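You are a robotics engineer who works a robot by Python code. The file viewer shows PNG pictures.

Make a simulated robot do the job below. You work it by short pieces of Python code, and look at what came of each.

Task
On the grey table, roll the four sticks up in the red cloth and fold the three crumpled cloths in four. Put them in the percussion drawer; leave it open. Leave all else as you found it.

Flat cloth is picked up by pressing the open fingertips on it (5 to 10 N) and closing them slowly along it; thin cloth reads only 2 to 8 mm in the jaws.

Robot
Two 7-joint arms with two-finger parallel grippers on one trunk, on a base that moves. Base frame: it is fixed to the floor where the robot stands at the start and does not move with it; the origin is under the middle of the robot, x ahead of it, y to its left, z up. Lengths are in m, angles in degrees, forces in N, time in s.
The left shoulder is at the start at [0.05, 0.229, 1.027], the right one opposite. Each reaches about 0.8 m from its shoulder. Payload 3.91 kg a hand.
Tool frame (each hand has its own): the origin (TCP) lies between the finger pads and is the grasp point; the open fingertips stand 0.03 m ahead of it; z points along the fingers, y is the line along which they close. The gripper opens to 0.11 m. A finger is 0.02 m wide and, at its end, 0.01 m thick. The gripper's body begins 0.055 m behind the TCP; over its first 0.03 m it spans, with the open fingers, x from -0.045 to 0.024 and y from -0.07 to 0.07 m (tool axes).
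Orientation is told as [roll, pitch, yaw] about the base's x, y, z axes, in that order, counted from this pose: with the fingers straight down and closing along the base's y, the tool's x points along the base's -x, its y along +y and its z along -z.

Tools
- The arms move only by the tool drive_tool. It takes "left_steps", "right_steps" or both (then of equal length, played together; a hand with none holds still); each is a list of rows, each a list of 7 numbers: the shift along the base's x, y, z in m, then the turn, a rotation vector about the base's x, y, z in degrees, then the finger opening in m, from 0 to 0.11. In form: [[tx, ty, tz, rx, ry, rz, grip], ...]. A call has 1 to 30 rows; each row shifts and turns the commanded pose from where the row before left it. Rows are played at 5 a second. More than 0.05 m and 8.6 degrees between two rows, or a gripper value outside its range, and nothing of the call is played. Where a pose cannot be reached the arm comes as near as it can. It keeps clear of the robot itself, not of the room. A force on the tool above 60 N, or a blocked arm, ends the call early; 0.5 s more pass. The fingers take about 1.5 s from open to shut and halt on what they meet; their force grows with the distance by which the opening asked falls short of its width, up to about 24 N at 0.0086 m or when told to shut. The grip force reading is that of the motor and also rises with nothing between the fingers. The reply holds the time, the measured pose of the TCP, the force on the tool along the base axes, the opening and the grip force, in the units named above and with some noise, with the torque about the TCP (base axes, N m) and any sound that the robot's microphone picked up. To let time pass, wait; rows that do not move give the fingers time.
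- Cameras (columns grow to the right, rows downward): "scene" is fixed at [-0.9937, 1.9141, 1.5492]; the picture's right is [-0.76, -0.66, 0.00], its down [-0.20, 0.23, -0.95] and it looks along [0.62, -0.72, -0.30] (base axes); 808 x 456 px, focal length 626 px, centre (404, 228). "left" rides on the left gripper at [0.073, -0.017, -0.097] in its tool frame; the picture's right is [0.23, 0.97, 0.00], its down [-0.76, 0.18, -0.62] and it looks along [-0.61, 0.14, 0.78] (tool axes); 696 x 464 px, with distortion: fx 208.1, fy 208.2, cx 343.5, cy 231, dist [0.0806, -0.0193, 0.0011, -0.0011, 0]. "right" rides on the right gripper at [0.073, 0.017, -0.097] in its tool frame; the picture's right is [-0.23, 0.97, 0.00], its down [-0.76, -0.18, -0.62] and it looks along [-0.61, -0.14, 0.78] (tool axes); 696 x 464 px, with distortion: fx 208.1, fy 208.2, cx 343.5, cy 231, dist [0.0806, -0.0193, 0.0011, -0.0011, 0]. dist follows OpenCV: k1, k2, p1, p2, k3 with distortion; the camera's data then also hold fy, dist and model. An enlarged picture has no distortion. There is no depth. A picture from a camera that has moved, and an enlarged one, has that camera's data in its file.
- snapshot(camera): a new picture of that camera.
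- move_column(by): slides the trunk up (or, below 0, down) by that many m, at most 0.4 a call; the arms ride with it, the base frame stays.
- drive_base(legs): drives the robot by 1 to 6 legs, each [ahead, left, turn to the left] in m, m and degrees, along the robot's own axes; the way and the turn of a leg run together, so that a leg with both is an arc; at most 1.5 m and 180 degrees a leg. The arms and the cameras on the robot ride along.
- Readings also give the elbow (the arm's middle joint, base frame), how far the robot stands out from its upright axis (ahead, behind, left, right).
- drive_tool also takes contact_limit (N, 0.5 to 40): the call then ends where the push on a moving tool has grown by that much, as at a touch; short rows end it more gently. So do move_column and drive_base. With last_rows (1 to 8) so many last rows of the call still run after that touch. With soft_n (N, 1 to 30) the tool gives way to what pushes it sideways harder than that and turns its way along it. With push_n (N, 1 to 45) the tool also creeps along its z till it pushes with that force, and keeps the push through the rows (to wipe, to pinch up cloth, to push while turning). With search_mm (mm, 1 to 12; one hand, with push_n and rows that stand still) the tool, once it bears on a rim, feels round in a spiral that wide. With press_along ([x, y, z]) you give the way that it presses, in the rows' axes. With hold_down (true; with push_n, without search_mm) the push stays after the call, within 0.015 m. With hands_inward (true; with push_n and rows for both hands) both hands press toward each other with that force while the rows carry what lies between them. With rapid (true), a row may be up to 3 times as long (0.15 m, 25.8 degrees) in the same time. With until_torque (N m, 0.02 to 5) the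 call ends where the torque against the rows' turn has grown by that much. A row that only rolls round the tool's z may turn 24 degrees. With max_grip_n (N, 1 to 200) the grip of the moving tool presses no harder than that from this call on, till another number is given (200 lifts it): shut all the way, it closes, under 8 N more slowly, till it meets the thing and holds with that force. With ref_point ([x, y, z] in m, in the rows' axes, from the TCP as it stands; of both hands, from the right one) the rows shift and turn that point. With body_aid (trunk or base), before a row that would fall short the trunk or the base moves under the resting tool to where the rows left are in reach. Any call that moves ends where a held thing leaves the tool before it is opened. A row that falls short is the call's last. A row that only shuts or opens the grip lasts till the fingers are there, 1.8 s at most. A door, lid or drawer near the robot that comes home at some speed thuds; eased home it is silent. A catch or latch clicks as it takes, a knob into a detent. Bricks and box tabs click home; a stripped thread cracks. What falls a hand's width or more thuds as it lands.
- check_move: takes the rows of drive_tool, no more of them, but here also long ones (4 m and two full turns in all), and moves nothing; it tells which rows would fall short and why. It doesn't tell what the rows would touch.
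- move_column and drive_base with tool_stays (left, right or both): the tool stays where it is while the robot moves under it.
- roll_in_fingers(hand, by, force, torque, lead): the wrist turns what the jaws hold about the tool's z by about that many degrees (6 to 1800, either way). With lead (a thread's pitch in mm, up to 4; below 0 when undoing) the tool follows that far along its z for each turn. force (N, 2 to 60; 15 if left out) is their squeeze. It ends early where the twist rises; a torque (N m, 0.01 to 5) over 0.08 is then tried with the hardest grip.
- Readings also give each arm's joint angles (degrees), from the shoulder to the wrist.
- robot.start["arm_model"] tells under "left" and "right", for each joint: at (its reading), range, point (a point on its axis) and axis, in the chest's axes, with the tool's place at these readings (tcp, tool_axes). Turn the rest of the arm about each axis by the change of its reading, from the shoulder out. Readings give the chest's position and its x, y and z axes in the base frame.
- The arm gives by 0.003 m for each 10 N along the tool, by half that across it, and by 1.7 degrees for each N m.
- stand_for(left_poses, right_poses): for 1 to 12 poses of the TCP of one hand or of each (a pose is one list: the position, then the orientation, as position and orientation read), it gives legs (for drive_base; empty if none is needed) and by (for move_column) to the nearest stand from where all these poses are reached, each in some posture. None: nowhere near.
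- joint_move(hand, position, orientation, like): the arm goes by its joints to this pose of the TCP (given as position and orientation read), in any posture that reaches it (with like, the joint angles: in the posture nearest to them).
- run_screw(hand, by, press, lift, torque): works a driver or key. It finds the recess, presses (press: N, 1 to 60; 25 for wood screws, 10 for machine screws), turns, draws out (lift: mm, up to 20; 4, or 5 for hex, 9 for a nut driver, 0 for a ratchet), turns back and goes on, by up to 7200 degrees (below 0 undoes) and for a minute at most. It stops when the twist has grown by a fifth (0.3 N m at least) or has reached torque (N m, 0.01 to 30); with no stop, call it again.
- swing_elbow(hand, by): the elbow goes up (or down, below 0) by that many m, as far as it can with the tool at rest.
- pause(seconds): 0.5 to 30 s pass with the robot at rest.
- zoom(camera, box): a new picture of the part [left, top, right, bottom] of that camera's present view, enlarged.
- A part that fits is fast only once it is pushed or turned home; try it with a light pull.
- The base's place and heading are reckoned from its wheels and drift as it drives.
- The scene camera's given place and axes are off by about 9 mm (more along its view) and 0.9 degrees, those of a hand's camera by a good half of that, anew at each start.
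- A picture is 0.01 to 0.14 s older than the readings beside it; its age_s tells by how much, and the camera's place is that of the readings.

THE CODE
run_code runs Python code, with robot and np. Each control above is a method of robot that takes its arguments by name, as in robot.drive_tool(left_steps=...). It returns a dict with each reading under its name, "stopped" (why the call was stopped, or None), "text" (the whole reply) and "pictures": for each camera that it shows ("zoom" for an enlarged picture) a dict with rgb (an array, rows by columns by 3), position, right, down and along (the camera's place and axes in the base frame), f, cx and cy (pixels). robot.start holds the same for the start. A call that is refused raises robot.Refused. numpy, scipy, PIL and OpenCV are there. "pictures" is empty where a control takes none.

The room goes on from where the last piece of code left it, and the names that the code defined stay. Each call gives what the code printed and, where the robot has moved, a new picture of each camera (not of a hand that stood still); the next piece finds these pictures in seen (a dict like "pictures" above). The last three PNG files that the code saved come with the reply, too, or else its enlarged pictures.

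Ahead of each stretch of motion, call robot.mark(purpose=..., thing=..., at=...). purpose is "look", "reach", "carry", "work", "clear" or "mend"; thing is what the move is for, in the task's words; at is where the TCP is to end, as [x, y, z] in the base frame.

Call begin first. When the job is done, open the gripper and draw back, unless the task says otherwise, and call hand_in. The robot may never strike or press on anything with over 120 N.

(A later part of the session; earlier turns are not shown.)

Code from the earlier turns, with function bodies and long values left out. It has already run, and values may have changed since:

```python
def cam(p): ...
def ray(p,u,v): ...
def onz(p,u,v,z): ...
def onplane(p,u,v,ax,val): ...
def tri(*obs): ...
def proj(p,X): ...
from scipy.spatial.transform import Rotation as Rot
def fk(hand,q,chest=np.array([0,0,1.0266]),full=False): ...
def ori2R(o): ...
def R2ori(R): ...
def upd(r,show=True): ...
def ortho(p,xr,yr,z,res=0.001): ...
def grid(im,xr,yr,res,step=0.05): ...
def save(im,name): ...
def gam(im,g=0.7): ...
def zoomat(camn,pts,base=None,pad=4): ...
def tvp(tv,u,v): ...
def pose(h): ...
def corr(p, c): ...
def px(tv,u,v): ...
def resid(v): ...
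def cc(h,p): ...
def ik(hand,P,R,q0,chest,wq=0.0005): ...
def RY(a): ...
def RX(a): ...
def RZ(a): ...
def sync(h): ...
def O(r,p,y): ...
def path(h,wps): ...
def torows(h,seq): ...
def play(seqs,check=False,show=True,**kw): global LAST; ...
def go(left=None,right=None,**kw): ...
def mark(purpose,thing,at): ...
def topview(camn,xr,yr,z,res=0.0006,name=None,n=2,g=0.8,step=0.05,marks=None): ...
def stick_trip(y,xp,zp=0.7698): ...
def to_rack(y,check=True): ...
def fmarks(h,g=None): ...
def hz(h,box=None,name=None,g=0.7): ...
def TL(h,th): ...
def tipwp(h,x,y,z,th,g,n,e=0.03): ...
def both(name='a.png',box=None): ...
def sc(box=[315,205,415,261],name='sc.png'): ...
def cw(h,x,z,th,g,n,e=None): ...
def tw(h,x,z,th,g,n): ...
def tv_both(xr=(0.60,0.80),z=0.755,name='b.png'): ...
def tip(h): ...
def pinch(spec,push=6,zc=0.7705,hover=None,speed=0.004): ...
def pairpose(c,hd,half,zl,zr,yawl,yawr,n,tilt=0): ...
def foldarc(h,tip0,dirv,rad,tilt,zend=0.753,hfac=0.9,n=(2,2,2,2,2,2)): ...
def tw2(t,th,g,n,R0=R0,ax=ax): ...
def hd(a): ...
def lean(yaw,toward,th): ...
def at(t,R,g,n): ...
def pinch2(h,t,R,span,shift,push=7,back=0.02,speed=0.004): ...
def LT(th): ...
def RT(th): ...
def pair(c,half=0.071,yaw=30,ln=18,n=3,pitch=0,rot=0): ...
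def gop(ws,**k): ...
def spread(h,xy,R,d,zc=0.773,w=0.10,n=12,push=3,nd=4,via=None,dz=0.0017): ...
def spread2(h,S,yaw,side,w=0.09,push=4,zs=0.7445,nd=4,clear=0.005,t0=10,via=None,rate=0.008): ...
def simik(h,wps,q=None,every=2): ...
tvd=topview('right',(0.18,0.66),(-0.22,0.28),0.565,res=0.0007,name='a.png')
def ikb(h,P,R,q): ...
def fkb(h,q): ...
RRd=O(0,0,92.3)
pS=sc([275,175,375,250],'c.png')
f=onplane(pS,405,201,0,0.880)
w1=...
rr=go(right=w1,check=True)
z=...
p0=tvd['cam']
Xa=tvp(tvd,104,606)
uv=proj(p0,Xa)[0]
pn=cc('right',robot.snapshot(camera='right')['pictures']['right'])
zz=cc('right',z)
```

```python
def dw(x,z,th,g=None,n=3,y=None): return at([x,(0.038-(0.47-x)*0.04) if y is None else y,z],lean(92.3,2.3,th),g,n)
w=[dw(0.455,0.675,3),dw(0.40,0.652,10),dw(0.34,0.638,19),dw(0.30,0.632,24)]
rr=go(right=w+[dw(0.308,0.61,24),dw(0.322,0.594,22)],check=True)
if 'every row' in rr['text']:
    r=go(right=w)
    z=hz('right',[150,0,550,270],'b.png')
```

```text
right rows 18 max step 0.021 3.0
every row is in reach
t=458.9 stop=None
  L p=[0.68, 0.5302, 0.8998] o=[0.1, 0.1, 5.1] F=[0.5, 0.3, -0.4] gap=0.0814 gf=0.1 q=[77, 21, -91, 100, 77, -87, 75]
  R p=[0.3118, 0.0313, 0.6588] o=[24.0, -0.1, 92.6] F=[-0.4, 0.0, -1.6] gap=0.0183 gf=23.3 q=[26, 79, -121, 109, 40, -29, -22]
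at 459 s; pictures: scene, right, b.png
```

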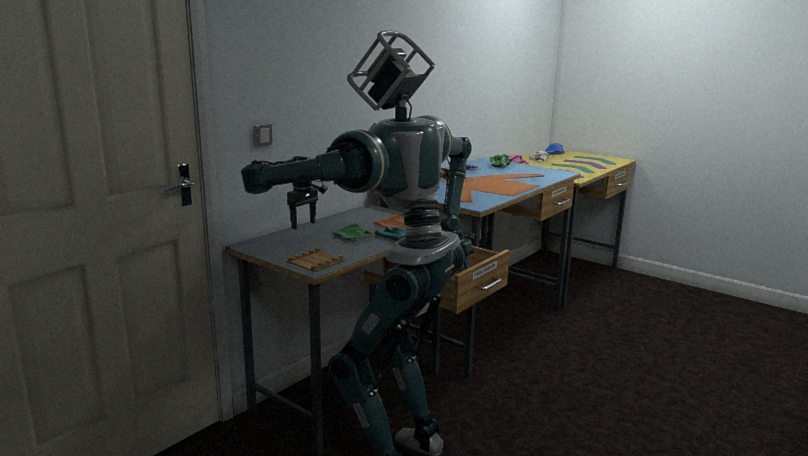

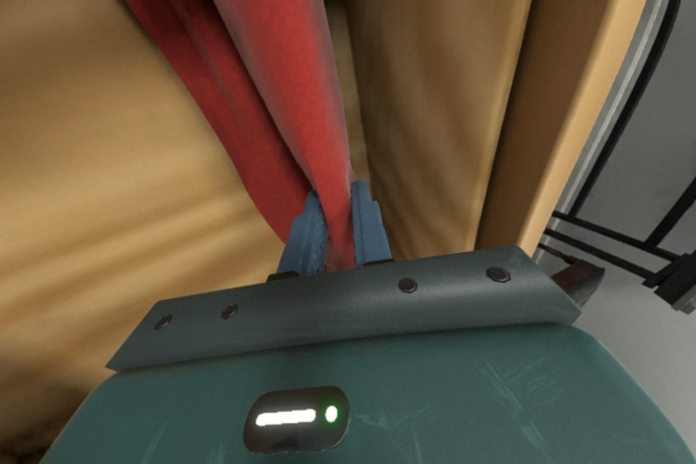

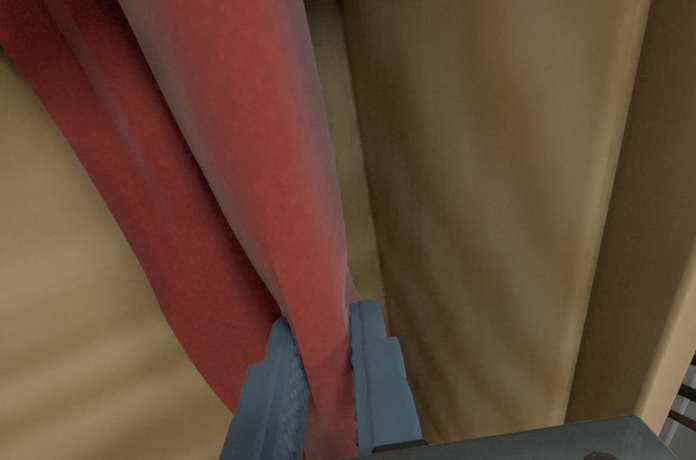

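```python
zz=cc('right',z)
print('tail end',[np.round(onz(zz,*uv,0.58),3) for uv in [(0,48),(130,250),(230,410)]])
r=go(right=[dw(0.303,0.617,25,n=2),dw(0.313,0.603,26,n=2),dw(0.327,0.5945,26,n=3)])
z=hz('right',[150,0,550,270],'b.png')
```

```text
tail end [array([ 0.363, -0.067,  0.58 ]), array([ 0.357, -0.006,  0.58 ]), array([0.349, 0.083, 0.58 ])]
t=461.1 stop=None
  L p=[0.68, 0.5304, 0.8997] o=[0.1, 0.1, 5.1] F=[0.4, 0.2, -0.3] gap=0.0814 gf=0.0 q=[77, 21, -90, 100, 77, -87, 75]
  R p=[0.3419, 0.0326, 0.622] o=[25.9, 0.2, 92.2] F=[0.4, 0.3, 2.0] gap=0.0186 gf=23.4 q=[32, 71, -125, 100, 56, -28, -32]
  off right [ 1.8 -0.2  0.5] 0.2
at 461 s; pictures: scene, right, b.png
```

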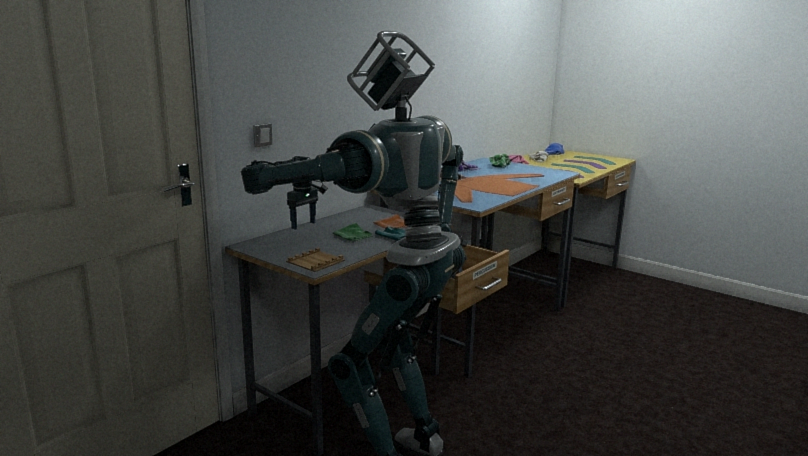

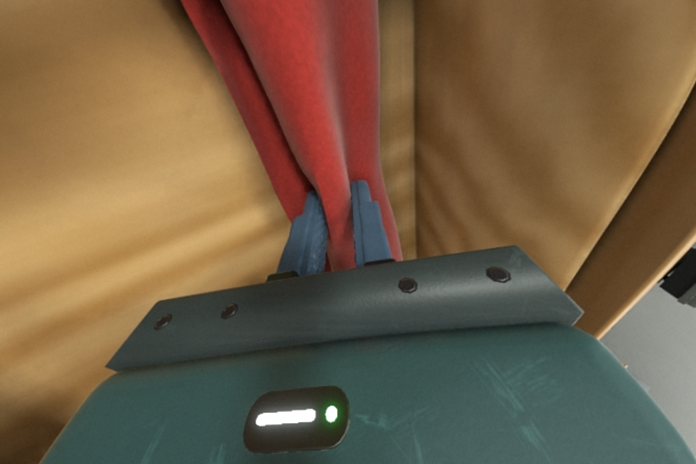

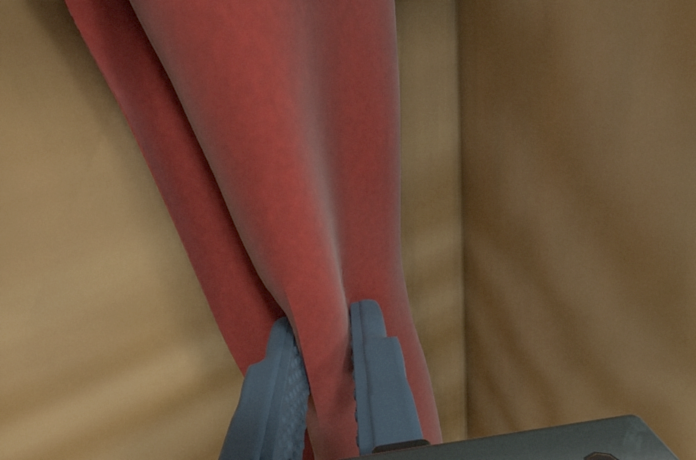

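```python
mark('clear','roll of sticks in the red cloth',[0.40,0.02,0.76])
r=go(right=[dw(0.343,0.599,16,0.056,n=4),dw(0.35,0.64,10,0.064,n=3),dw(0.385,0.72,2,0.064,n=4,y=0.025)])
tvd=topview('right',(0.20,0.56),(-0.18,0.24),0.59,res=0.0006,name='a.png')
z=hz('right',[250,0,600,270],'b.png')
```

```text
t=464.0 stop=None
  L p=[0.6799, 0.5303, 0.8997] o=[0.1, 0.1, 5.1] F=[0.6, 0.1, -0.4] gap=0.0814 gf=0.0 q=[77, 21, -90, 100, 77, -87, 75]
  R p=[0.386, 0.0251, 0.7501] o=[2.0, 0.0, 92.2] F=[-0.2, 0.5, -0.3] gap=0.0640 gf=0.0 q=[19, 102, -109, 128, 5, -27, 0]
at 464 s; pictures: scene, right, a.png, b.png
```

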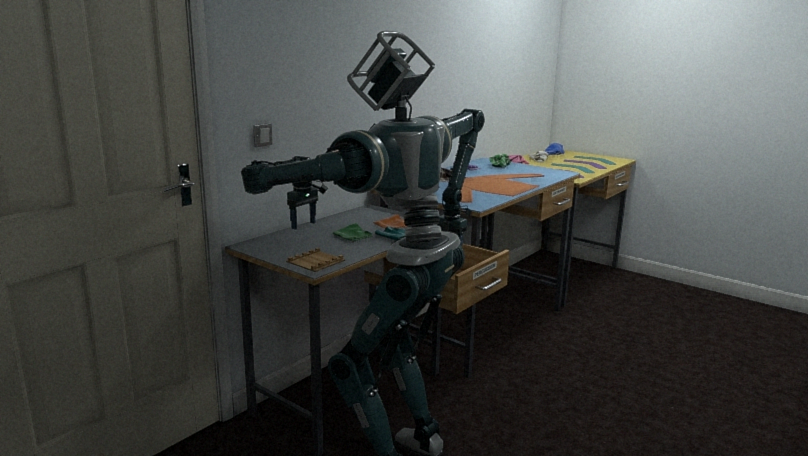

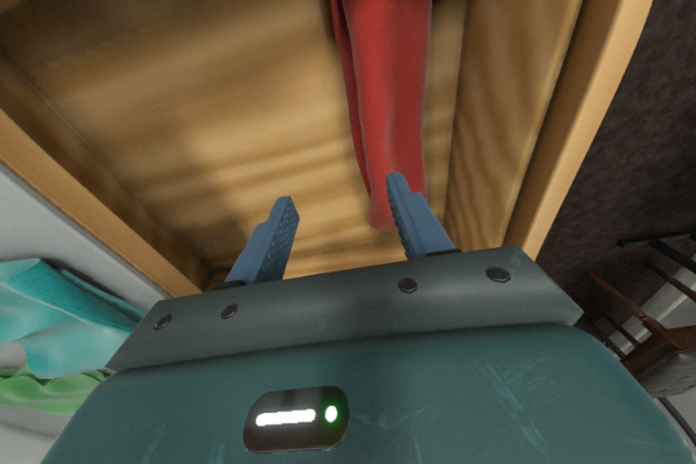

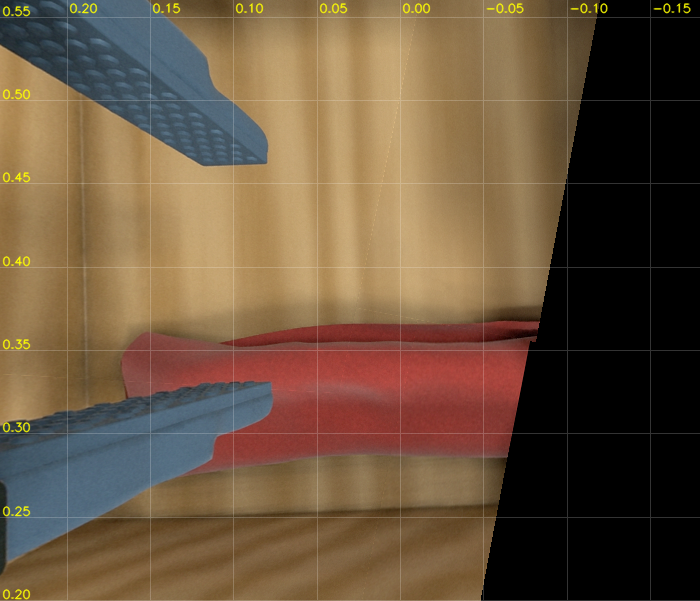

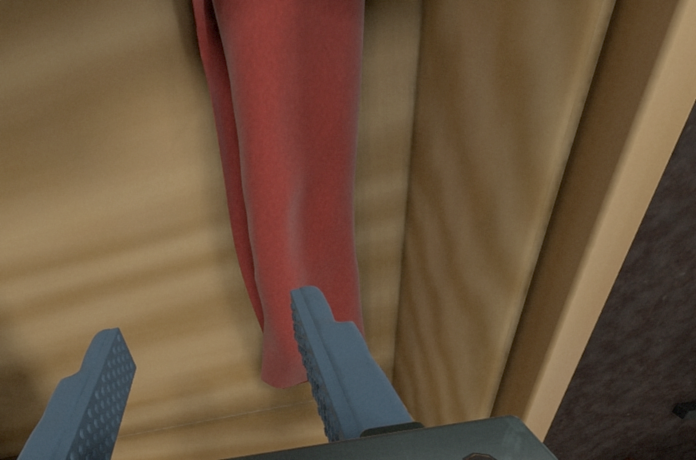

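```python
pn=cc('right',robot.snapshot(camera='right')['pictures']['right'])
print('back wall',[np.round(onz(pn,*uv,0.578),3) for uv in [(5,60),(100,160),(208,262)]])
RT=O(0,0,2)
w=[([0.47,0.02,0.795],O(0,0,62),0.055,4),([0.57,0.065,0.825],O(0,0,28),0.046,4),([0.633,0.127,0.812],RT,0.044,4)]
q=simik('right',w+[([0.633,0.127,0.772],None,None,2)]);rr=go(right=w+[([0.633,0.127,0.772],None,None,2)],check=True)
```

```text
back wall [array([ 0.666, -0.097,  0.578]), array([ 0.662, -0.002,  0.578]), array([0.647, 0.182, 0.578])]
2 [0.426 0.021 0.775] [  18.  107. -100.  131.   23.  -26.   -1.] dq 10 
4 [0.47  0.02  0.795] [ 19. 110. -90. 131.  42. -28.  -0.] dq 9 
6 [0.522 0.036 0.815] [ 23. 108. -81. 131.  59. -37.   6.] dq 7 
8 [0.57  0.065 0.825] [ 28. 101. -74. 130.  66. -50.  22.] dq 9 
10 [0.611 0.103 0.822] [ 32.  91. -69. 126.  66. -60.  38.] dq 8 
12 [0.633 0.127 0.812] [ 33.  83. -68. 123.  65. -65.  52.] dq 7 
14 [0.633 0.127 0.772] [ 30.  79. -70. 118.  60. -62.  53.] dq 3 
right rows 14 max step 0.031 8.5
every row is in reach
at 464 s; pictures: scene
```

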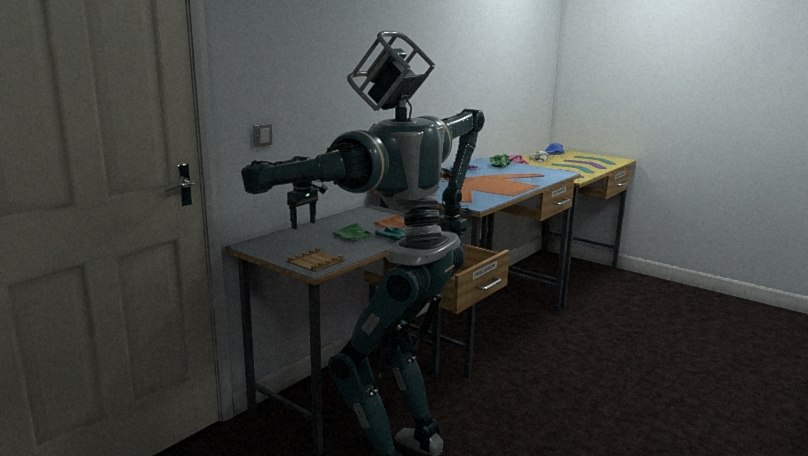

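```python
mark('reach','teal cloth',[0.633,0.127,0.772])
r=go(right=w)
tvr=topview('right',(0.54,0.76),(-0.02,0.22),0.748,res=0.0003,name='a.png',marks=fmarks('right'))
_=sc([350,205,430,255],'c.png')
```

```text
t=467.1 stop=None
  L p=[0.6799, 0.5302, 0.8999] o=[0.1, 0.1, 5.1] F=[0.3, 0.0, 0.0] gap=0.0814 gf=0.1 q=[77, 21, -90, 100, 77, -87, 75]
  R p=[0.6336, 0.1268, 0.8111] o=[-0.1, 0.0, 1.7] F=[-0.5, 0.0, -0.3] gap=0.0450 gf=0.0 q=[33, 83, -67, 123, 64, -66, 53]
at 467 s; pictures: scene, right, a.png, c.png
```

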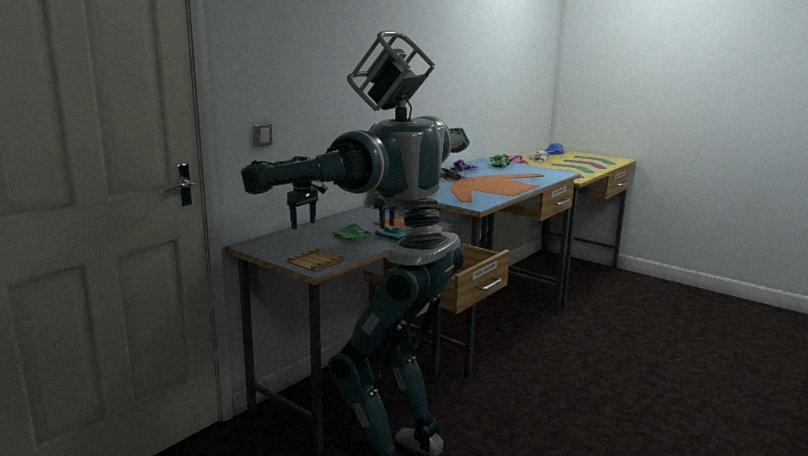

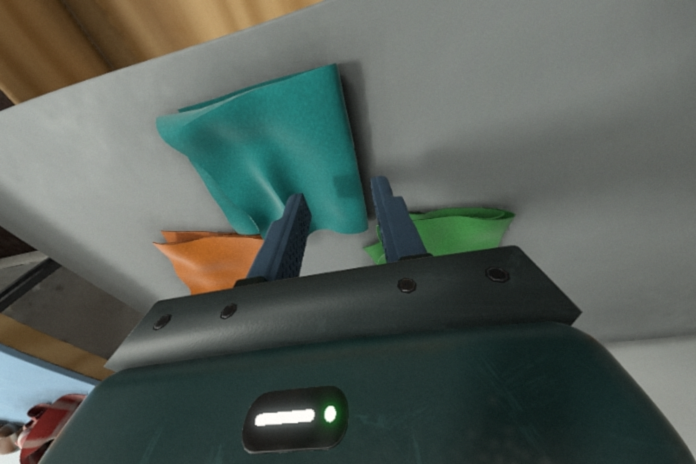

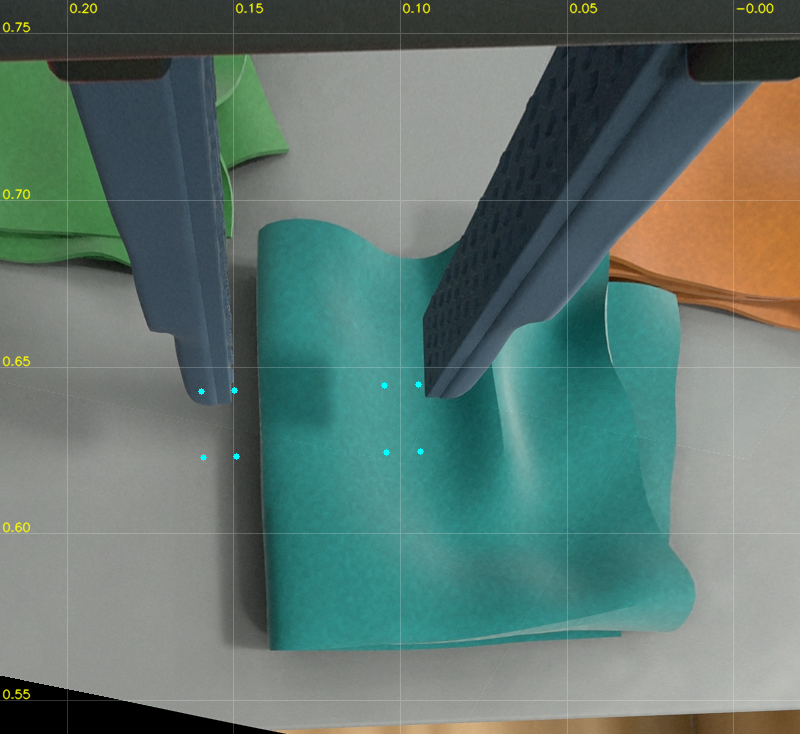

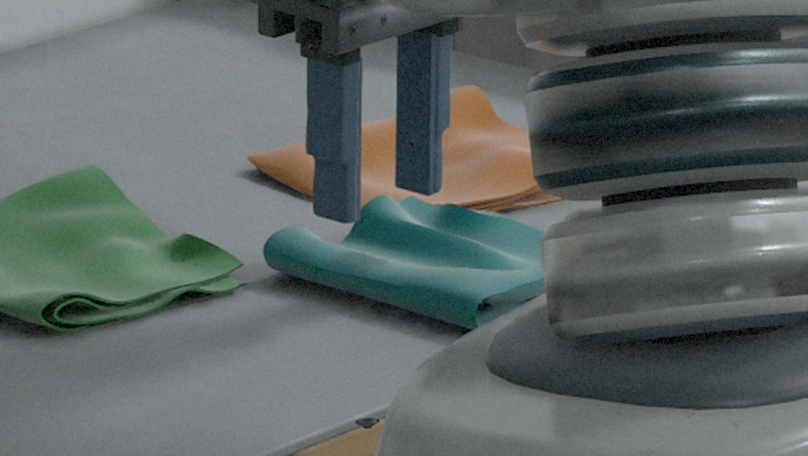

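```python
Rp=lean(1.5,91.5,2)
r=pinch({'right':([0.628,0.1262],Rp,0.043,np.array([0.0005,-0.018]))},push=5,zc=0.772,speed=0.005)
z=hz('right',[130,30,490,270],'b.png')
_=sc([350,205,430,255],'c.png')
```

```text
press {'right': (0.7702, 5.0)}
t=471.4 stop=None
  L p=[0.6799, 0.5304, 0.8997] o=[0.1, 0.1, 5.1] F=[0.2, -0.1, -0.2] gap=0.0814 gf=0.2 q=[77, 21, -90, 100, 77, -87, 75]
  R p=[0.629, 0.1091, 0.7707] o=[-2.2, -0.3, 1.4] F=[-0.4, 1.3, 5.0] gap=0.0129 gf=23.8 q=[29, 81, -70, 118, 59, -62, 53]
at 471 s; pictures: scene, right, b.png, c.png
```

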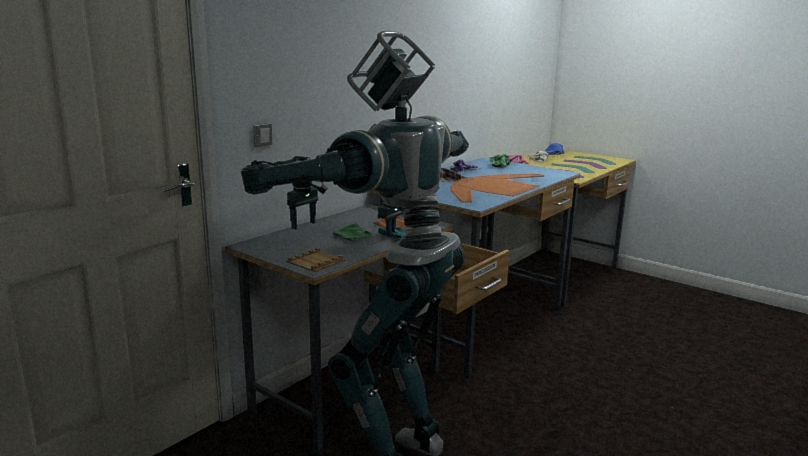

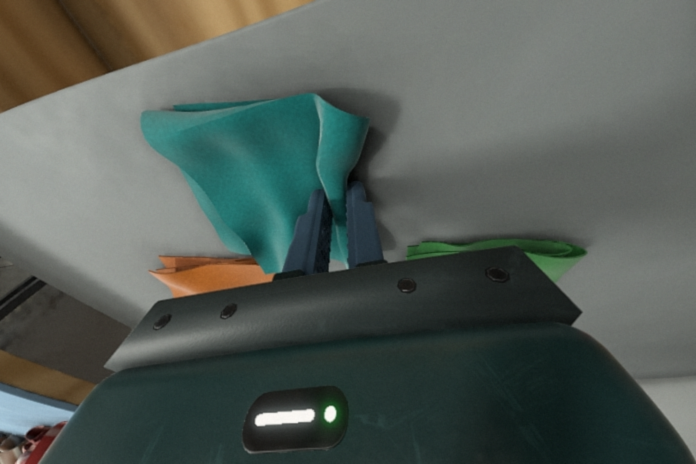

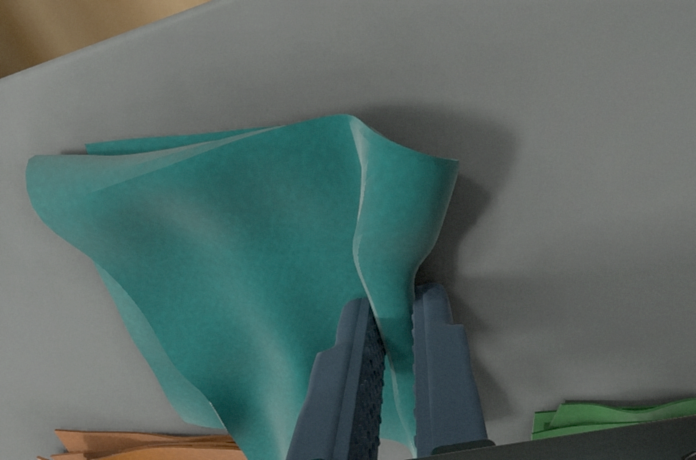

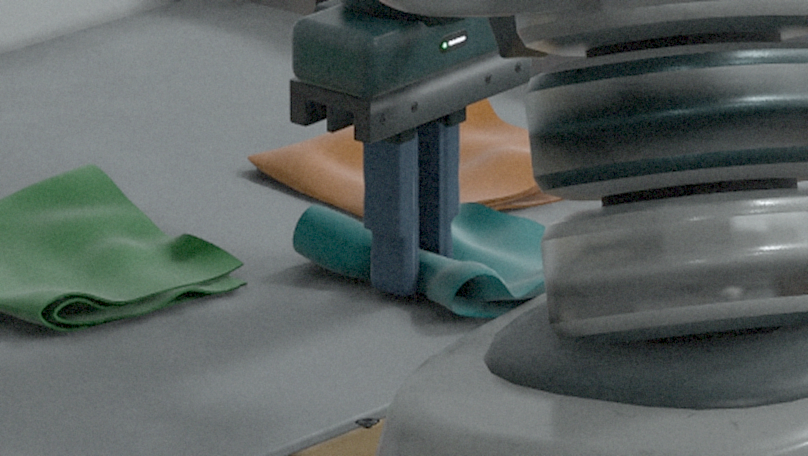

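```python
mark('carry','teal cloth',[0.43,-0.005,0.615])
r=go(right=[([0.626,0.107,0.80],None,None,3),([0.61,0.08,0.875],O(0,0,2),None,5)])
z=hz('right',[130,30,490,270],'b.png')
pS=sc([350,175,450,255],'c.png')
pL=cc('left',hz('left',[0,0,260,174],'a.png'))
```

```text
t=473.5 stop=None
  L p=[0.68, 0.5302, 0.8997] o=[0.1, 0.1, 5.1] F=[0.3, -0.2, -0.3] gap=0.0814 gf=0.0 q=[77, 21, -90, 100, 77, -87, 75]
  R p=[0.6093, 0.0789, 0.8752] o=[0.1, 0.4, 2.3] F=[-0.3, 0.3, -0.2] gap=0.0124 gf=24.1 q=[33, 100, -64, 130, 77, -62, 43]
at 475 s; pictures: scene, right, b.png, c.png, a.png
```

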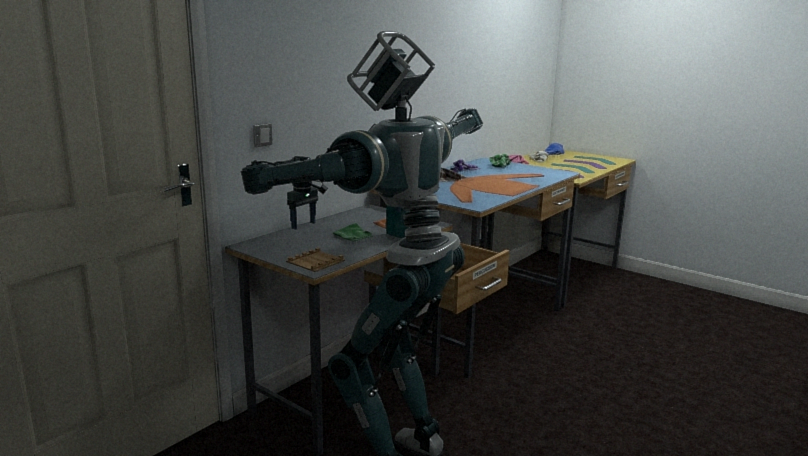

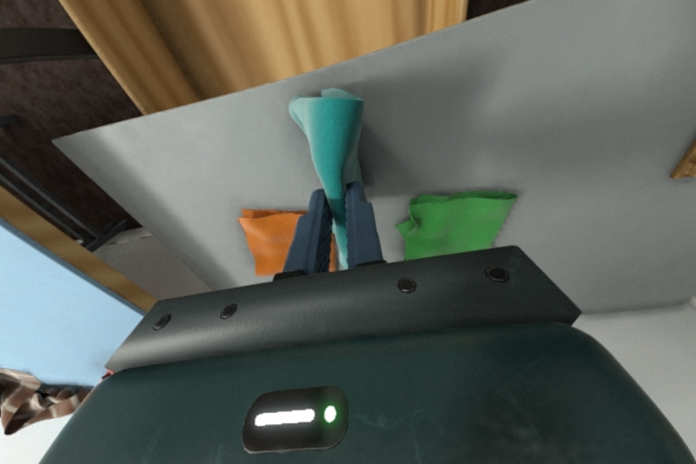

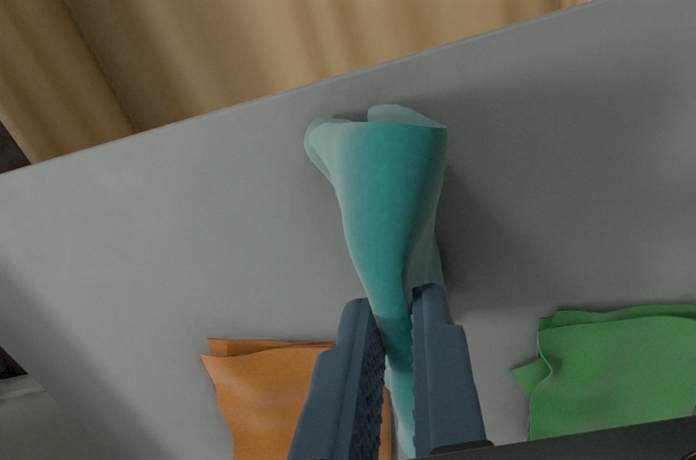

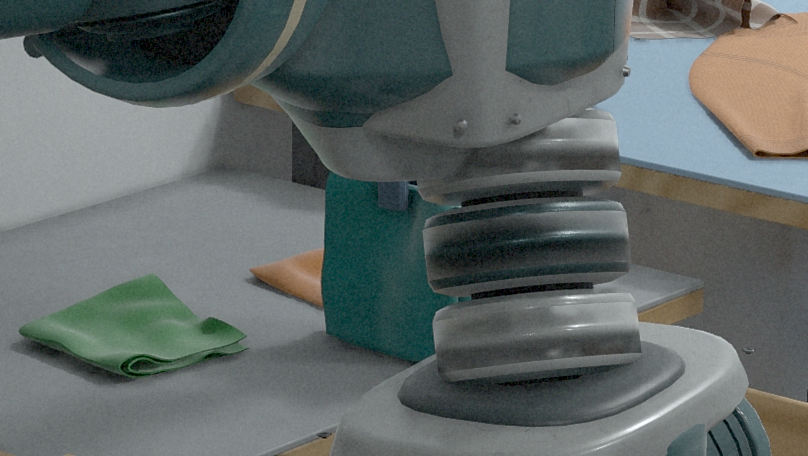

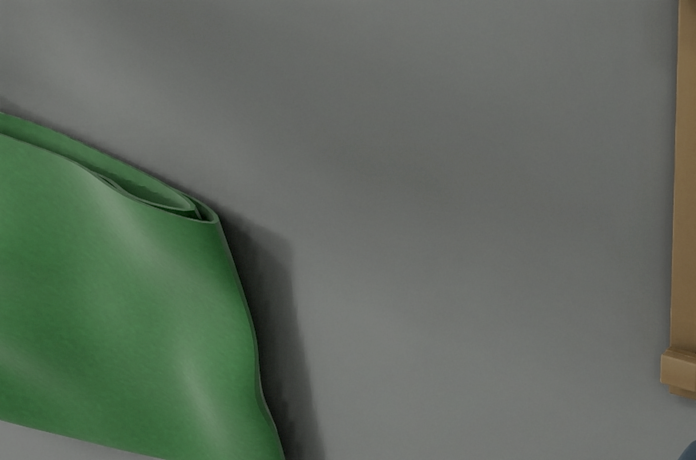

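```python
def cw(x,y,z,th,g=None,n=3,yaw=2.3,thx=0):
    R=lean(yaw,yaw+90,th)
    if thx: R=Rot.from_rotvec(np.cross([0,0,1],hd(182.3))*np.radians(thx)).as_matrix()@R
    return at([x,y,z],R,g,n)
w=[cw(0.54,0.02,0.853,0,n=3),cw(0.465,-0.035,0.84,5,n=3),cw(0.437,-0.07,0.77,22,n=4),cw(0.435,-0.08,0.70,38,n=4)]
w2=[cw(0.435,-0.06,0.66,38),cw(0.436,-0.03,0.625,36),cw(0.437,-0.005,0.597,30)]
q=simik('right',w+w2);rr=go(right=w+w2,check=True)
if 'every row' in rr['text']:
    r=go(right=w)
    z=hz('right',[130,0,520,260],'b.png')
```

```text
2 [0.564 0.039 0.882] [ 33. 114. -72. 133.  79. -50.  36.] dq 6 
4 [0.512 0.    0.881] [ 32. 123. -83. 135.  77. -39.  29.] dq 6 
6 [ 0.465 -0.032  0.87 ] [ 32. 128. -94. 135.  66. -32.  30.] dq 6 
8 [ 0.446 -0.05   0.84 ] [  41.  123. -107.  134.   41.  -39.   47.] dq 12 
10 [ 0.437 -0.059  0.798] [  48.  114. -121.  131.   21.  -49.   64.] dq 9 
12 [ 0.435 -0.061  0.759] [  49.  100. -129.  126.   12.  -60.   80.] dq 8 
14 [ 0.434 -0.062  0.724] [  46.   85. -132.  119.   10.  -70.   93.] dq 7 
16 [ 0.434 -0.05   0.696] [  43.   78. -132.  114.   12.  -71.   98.] dq 4 
18 [ 0.434 -0.032  0.671] [  41.   71. -131.  111.   13.  -71.  101.] dq 3 
20 [ 0.435 -0.012  0.649] [  39.   66. -130.  107.   15.  -70.  104.] dq 3 
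22 [0.436 0.003 0.631] [  38.   64. -130.  105.   15.  -66.  105.] dq 2 
right rows 23 max step 0.034 4.3
every row is in reach
t=478.0 stop=None
  L p=[0.6798, 0.5303, 0.8998] o=[0.1, 0.1, 5.1] F=[0.4, -0.1, -0.5] gap=0.0814 gf=0.1 q=[77, 21, -90, 100, 77, -87, 75]
  R p=[0.4334, -0.0628, 0.7238] o=[-37.9, 0.1, 2.3] F=[-1.6, -0.4, 0.1] gap=0.0124 gf=24.1 q=[42, 86, -128, 119, 10, -70, 92]
  off right [-0.9 -1.3  0.2] 0.1
at 478 s; pictures: scene, right, b.png
```

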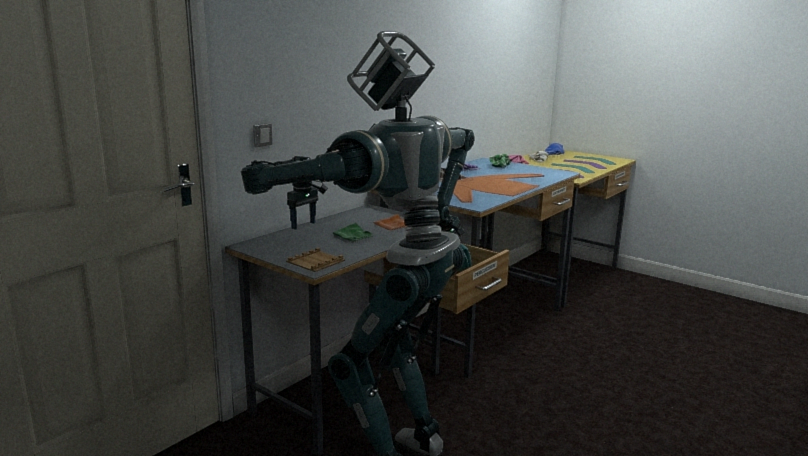

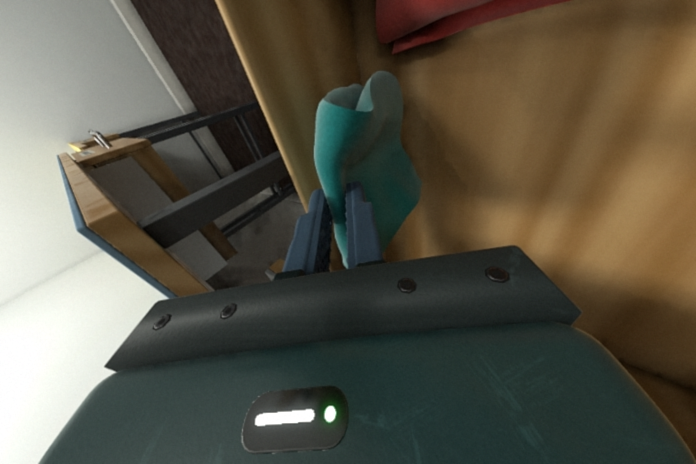

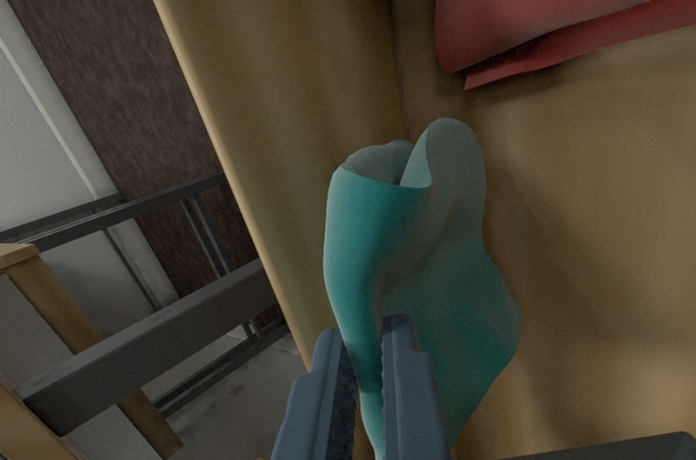

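```python
zz=cc('right',z)
for uv in [(485,245),(520,320),(445,118),(400,142),(450,455)]:
    print(uv,[np.round(onz(zz,*uv,h_),3) for h_ in (0.60,0.62)], np.round(onplane(zz,*uv,0,0.375),3),np.round(onplane(zz,*uv,0,0.495),3))
print('wall floor line',[np.round(onz(zz,*uv,0.578),3) for uv in [(392,10),(405,120)]],'roll end',np.round(onz(zz,465,88,0.58),3))
```

```text
(485, 245) [array([ 0.436, -0.084,  0.6  ]), array([ 0.428, -0.074,  0.62 ])] [ 0.375 -0.009  0.753] [ 0.495 -0.156  0.452]
(520, 320) [array([ 0.476, -0.064,  0.6  ]), array([ 0.464, -0.056,  0.62 ])] [ 0.375 -0.001  0.766] [ 0.495 -0.076  0.569]
(445, 118) [array([ 0.381, -0.102,  0.6  ]), array([ 0.378, -0.09 ,  0.62 ])] [ 0.375 -0.071  0.653] [ 0.495 -0.744 -0.504]
(400, 142) [array([ 0.387, -0.128,  0.6  ]), array([ 0.384, -0.114,  0.62 ])] [ 0.375 -0.065  0.688] [ 0.495 -0.684 -0.171]
(450, 455) [array([ 0.616, -0.119,  0.6  ]), array([ 0.589, -0.106,  0.62 ])] [0.375 0.001 0.778] [ 0.495 -0.059  0.689]
wall floor line [array([ 0.339, -0.139,  0.578]), array([ 0.381, -0.139,  0.578])] roll end [ 0.373 -0.102  0.58 ]
at 478 s; pictures: none, as the robot has not moved
```

```python
w2=[cw(0.436,-0.062,0.675,38,n=2),cw(0.438,-0.025,0.652,36,n=2),cw(0.44,0.012,0.627,32,n=2),cw(0.441,0.036,0.605,29,n=2),cw(0.441,0.042,0.596,28,n=2)]
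rr=go(right=w2,check=True)
if 'every row' in rr['text']:
    r=go(right=w2)
    z=hz('right',[130,0,520,260],'b.png')
    tvd=topview('right',(0.34,0.56),(-0.14,0.12),0.585,res=0.0004,name='a.png',marks=fmarks('right'))
```

```text
right rows 10 max step 0.023 2.0
every row is in reach
t=480.6 stop=None
  L p=[0.68, 0.5302, 0.8998] o=[0.1, 0.1, 5.1] F=[0.7, -0.1, -0.2] gap=0.0814 gf=0.1 q=[77, 21, -90, 100, 77, -87, 75]
  R p=[0.4401, 0.0542, 0.6222] o=[-27.9, 0.3, 2.1] F=[-1.2, -0.1, 0.0] gap=0.0124 gf=24.0 q=[29, 61, -117, 106, 15, -69, 100]
  off right [-0.3 -1.9 -0.3] 0.4
at 481 s; pictures: scene, right, b.png, a.png
```

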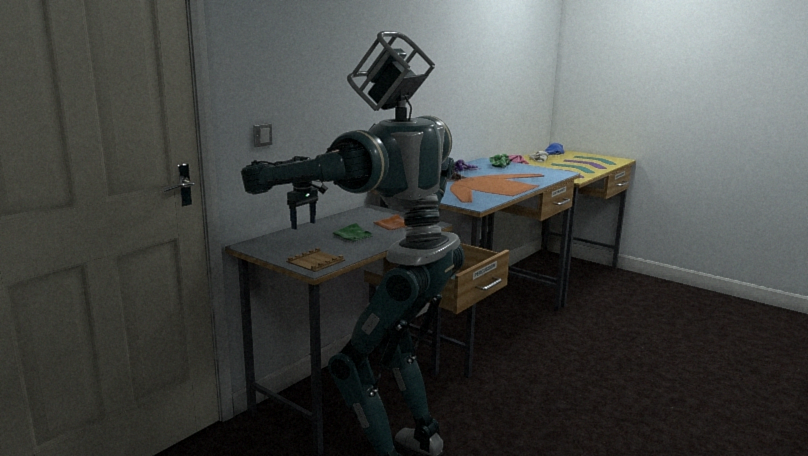

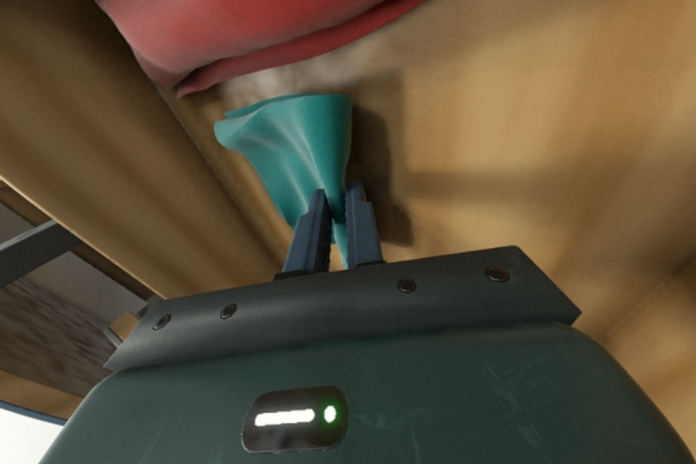

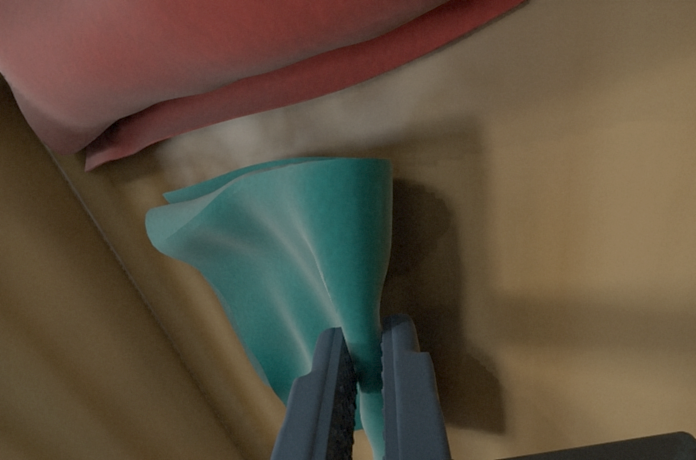

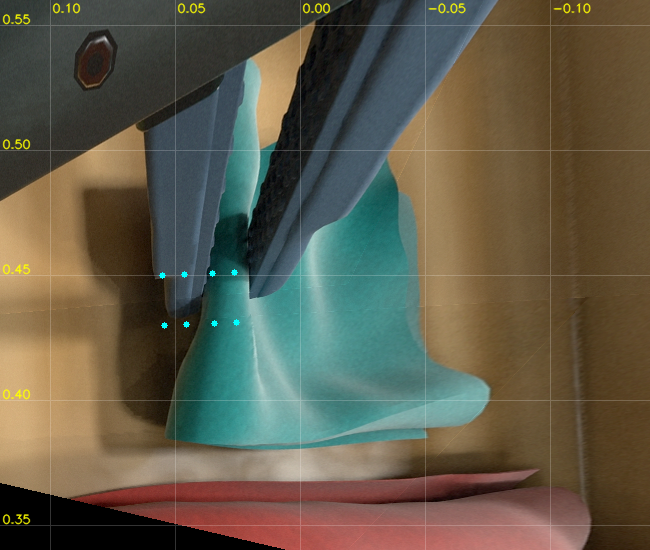

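```python
r=go(right=[cw(0.443,-0.015,0.593,30,n=5)])
mark('clear','teal cloth',[0.44,0.03,0.70])
r=go(right=[cw(0.443,-0.009,0.5945,28,0.032,n=3),cw(0.443,0.008,0.625,22,0.04,n=3),cw(0.445,0.0,0.68,8,0.04,n=3)])
z=hz('right',[130,0,520,260],'b.png')
tvd=topview('right',(0.34,0.56),(-0.16,0.10),0.585,res=0.0004,name='a.png',marks=fmarks('right'))
```

```text
t=482.1 stop=None
  L p=[0.6799, 0.5303, 0.8997] o=[0.1, 0.1, 5.1] F=[0.3, -0.1, -0.4] gap=0.0814 gf=0.0 q=[77, 21, -90, 100, 77, -87, 75]
  R p=[0.4412, -0.0014, 0.6194] o=[-29.8, 0.3, 2.1] F=[-1.4, -0.1, 0.2] gap=0.0124 gf=24.1 q=[29, 66, -119, 102, 14, -62, 99]
  off right [-1.2 -1.4  0.4] 0.4
t=484.4 stop=None
  L p=[0.68, 0.5302, 0.8997] o=[0.1, 0.1, 5.1] F=[0.5, 0.0, -0.5] gap=0.0814 gf=0.1 q=[77, 21, -90, 100, 77, -87, 75]
  R p=[0.4442, 0.0025, 0.7098] o=[-7.6, 0.3, 2.4] F=[-0.4, 0.2, 0.0] gap=0.0401 gf=0.1 q=[34, 94, -115, 120, 18, -36, 81]
  off right [-0.6 -1.7  0.1] 0.5
at 484 s; pictures: scene, right, b.png, a.png
```

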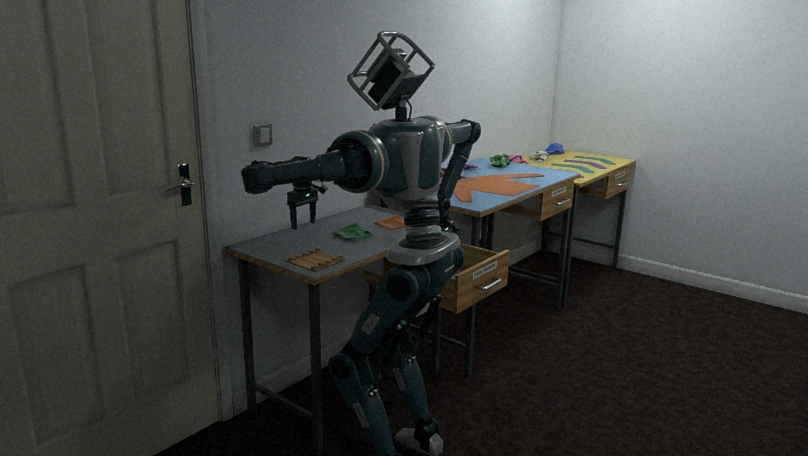

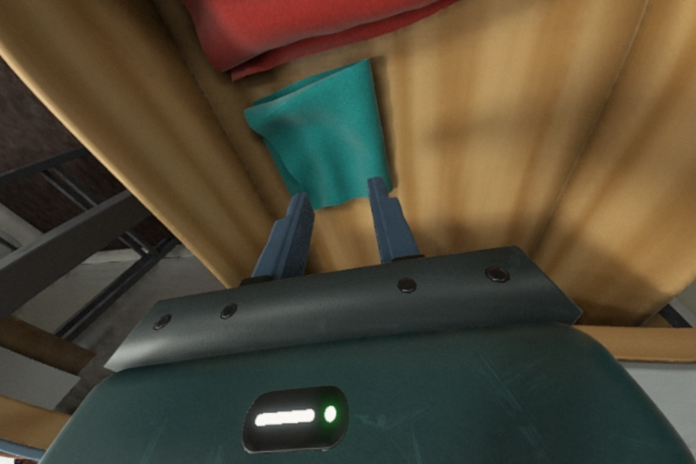

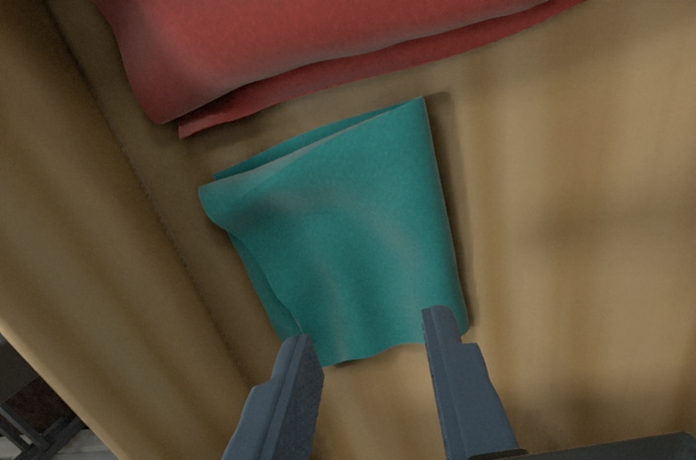

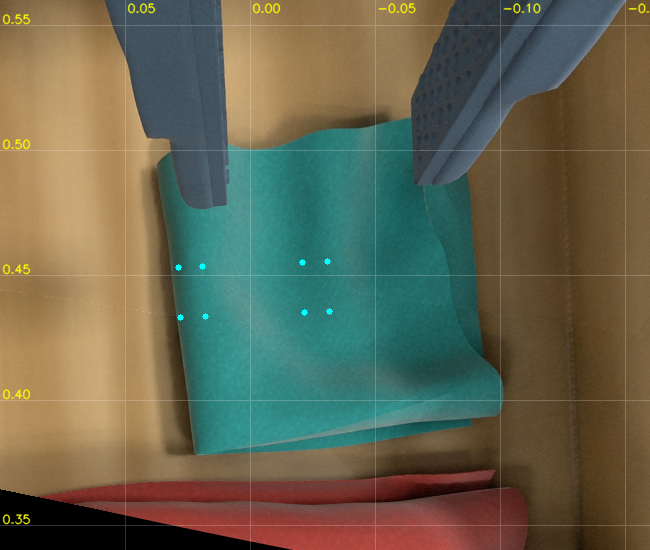

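```python
RO=O(0,0,-10.5)
w=[([0.46,0.0,0.79],O(0,0,0),None,3),([0.58,0.005,0.83],O(0,0,-5),None,4),([0.735,0.019,0.812],RO,0.044,5)]
rr=go(right=w+[([0.735,0.019,0.772],None,None,2)],check=True)
if 'every row' in rr['text']:
    mark('reach','orange cloth',[0.735,0.019,0.772])
    r=go(right=w)
    tvr=topview('right',(0.63,0.85),(-0.12,0.12),0.745,res=0.0003,name='a.png',marks=fmarks('right'))
    _=sc([360,200,430,245],'c.png')
```

```text
right rows 14 max step 0.041 2.8
every row is in reach
t=487.2 stop=None
  L p=[0.6799, 0.5302, 0.8999] o=[0.1, 0.0, 5.1] F=[0.2, 0.2, -0.6] gap=0.0814 gf=0.1 q=[77, 21, -90, 100, 77, -87, 75]
  R p=[0.7342, 0.018, 0.8123] o=[0.0, 0.5, -10.2] F=[-0.3, 0.3, 0.4] gap=0.0431 gf=0.1 q=[39, 80, -63, 93, 80, -67, 34]
at 487 s; pictures: scene, right, a.png, c.png
```

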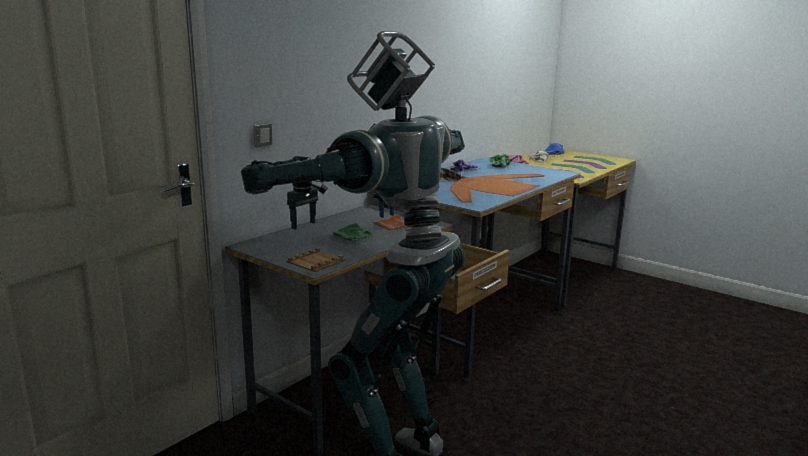

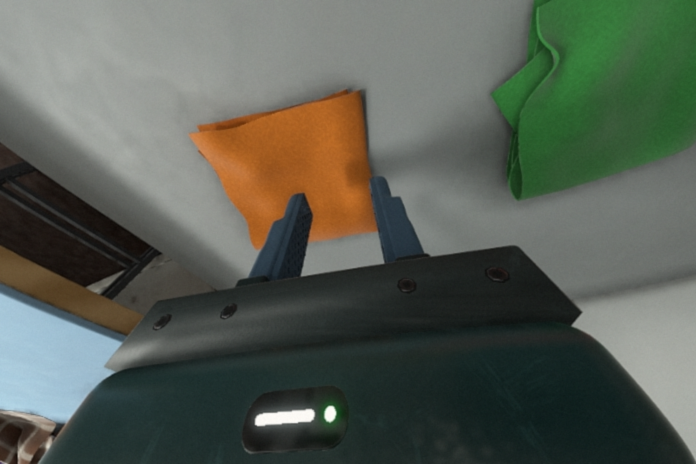

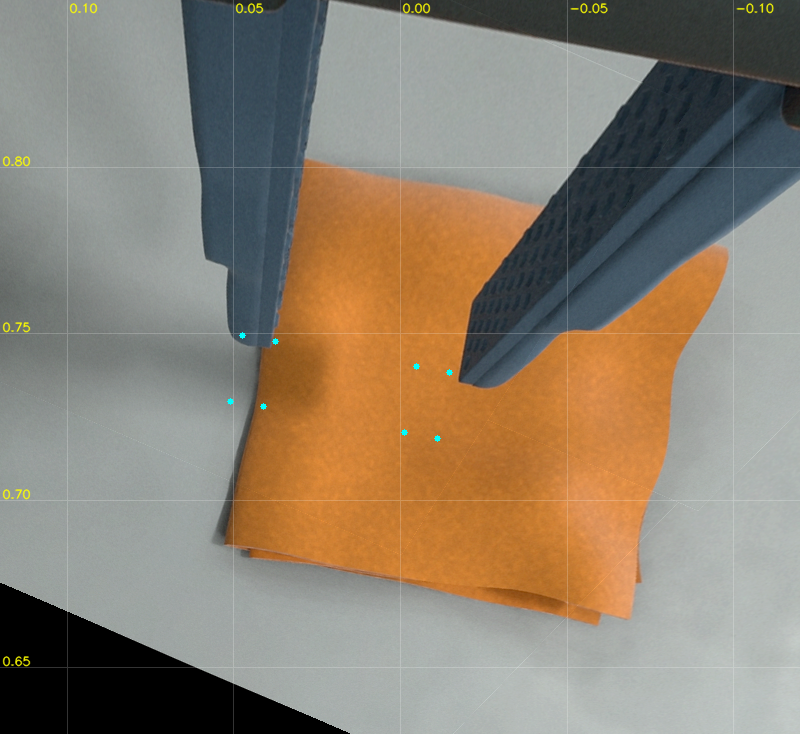

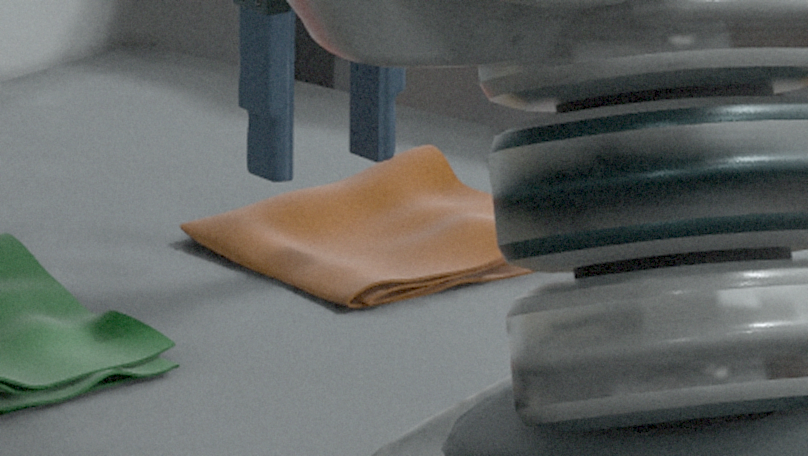

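```python
Rp=lean(-11.5,78.5,2.5);e=hd(78.5)
c=np.array([0.7445,0.0405,0])+(0.0055-0.023+0.0013)*e
sync('right')
r=pinch({'right':(c[:2],Rp,0.046,-0.019*e[:2])},push=5,zc=0.7715,speed=0.005)
z=hz('right',[130,30,490,270],'b.png')
_=sc([360,200,430,245],'c.png')
```

```text
press {'right': (0.7689, 2.7)}
t=496.5 stop=None
  L p=[0.6798, 0.5304, 0.8998] o=[0.1, 0.1, 5.1] F=[0.2, -0.2, -0.5] gap=0.0814 gf=0.0 q=[77, 21, -90, 100, 77, -87, 75]
  R p=[0.7379, 0.0056, 0.7695] o=[-2.3, -0.5, -11.5] F=[0.8, 0.2, 3.8] gap=0.0059 gf=3.1 q=[39, 76, -68, 87, 76, -62, 35]
at 497 s; pictures: scene, right, b.png, c.png
```

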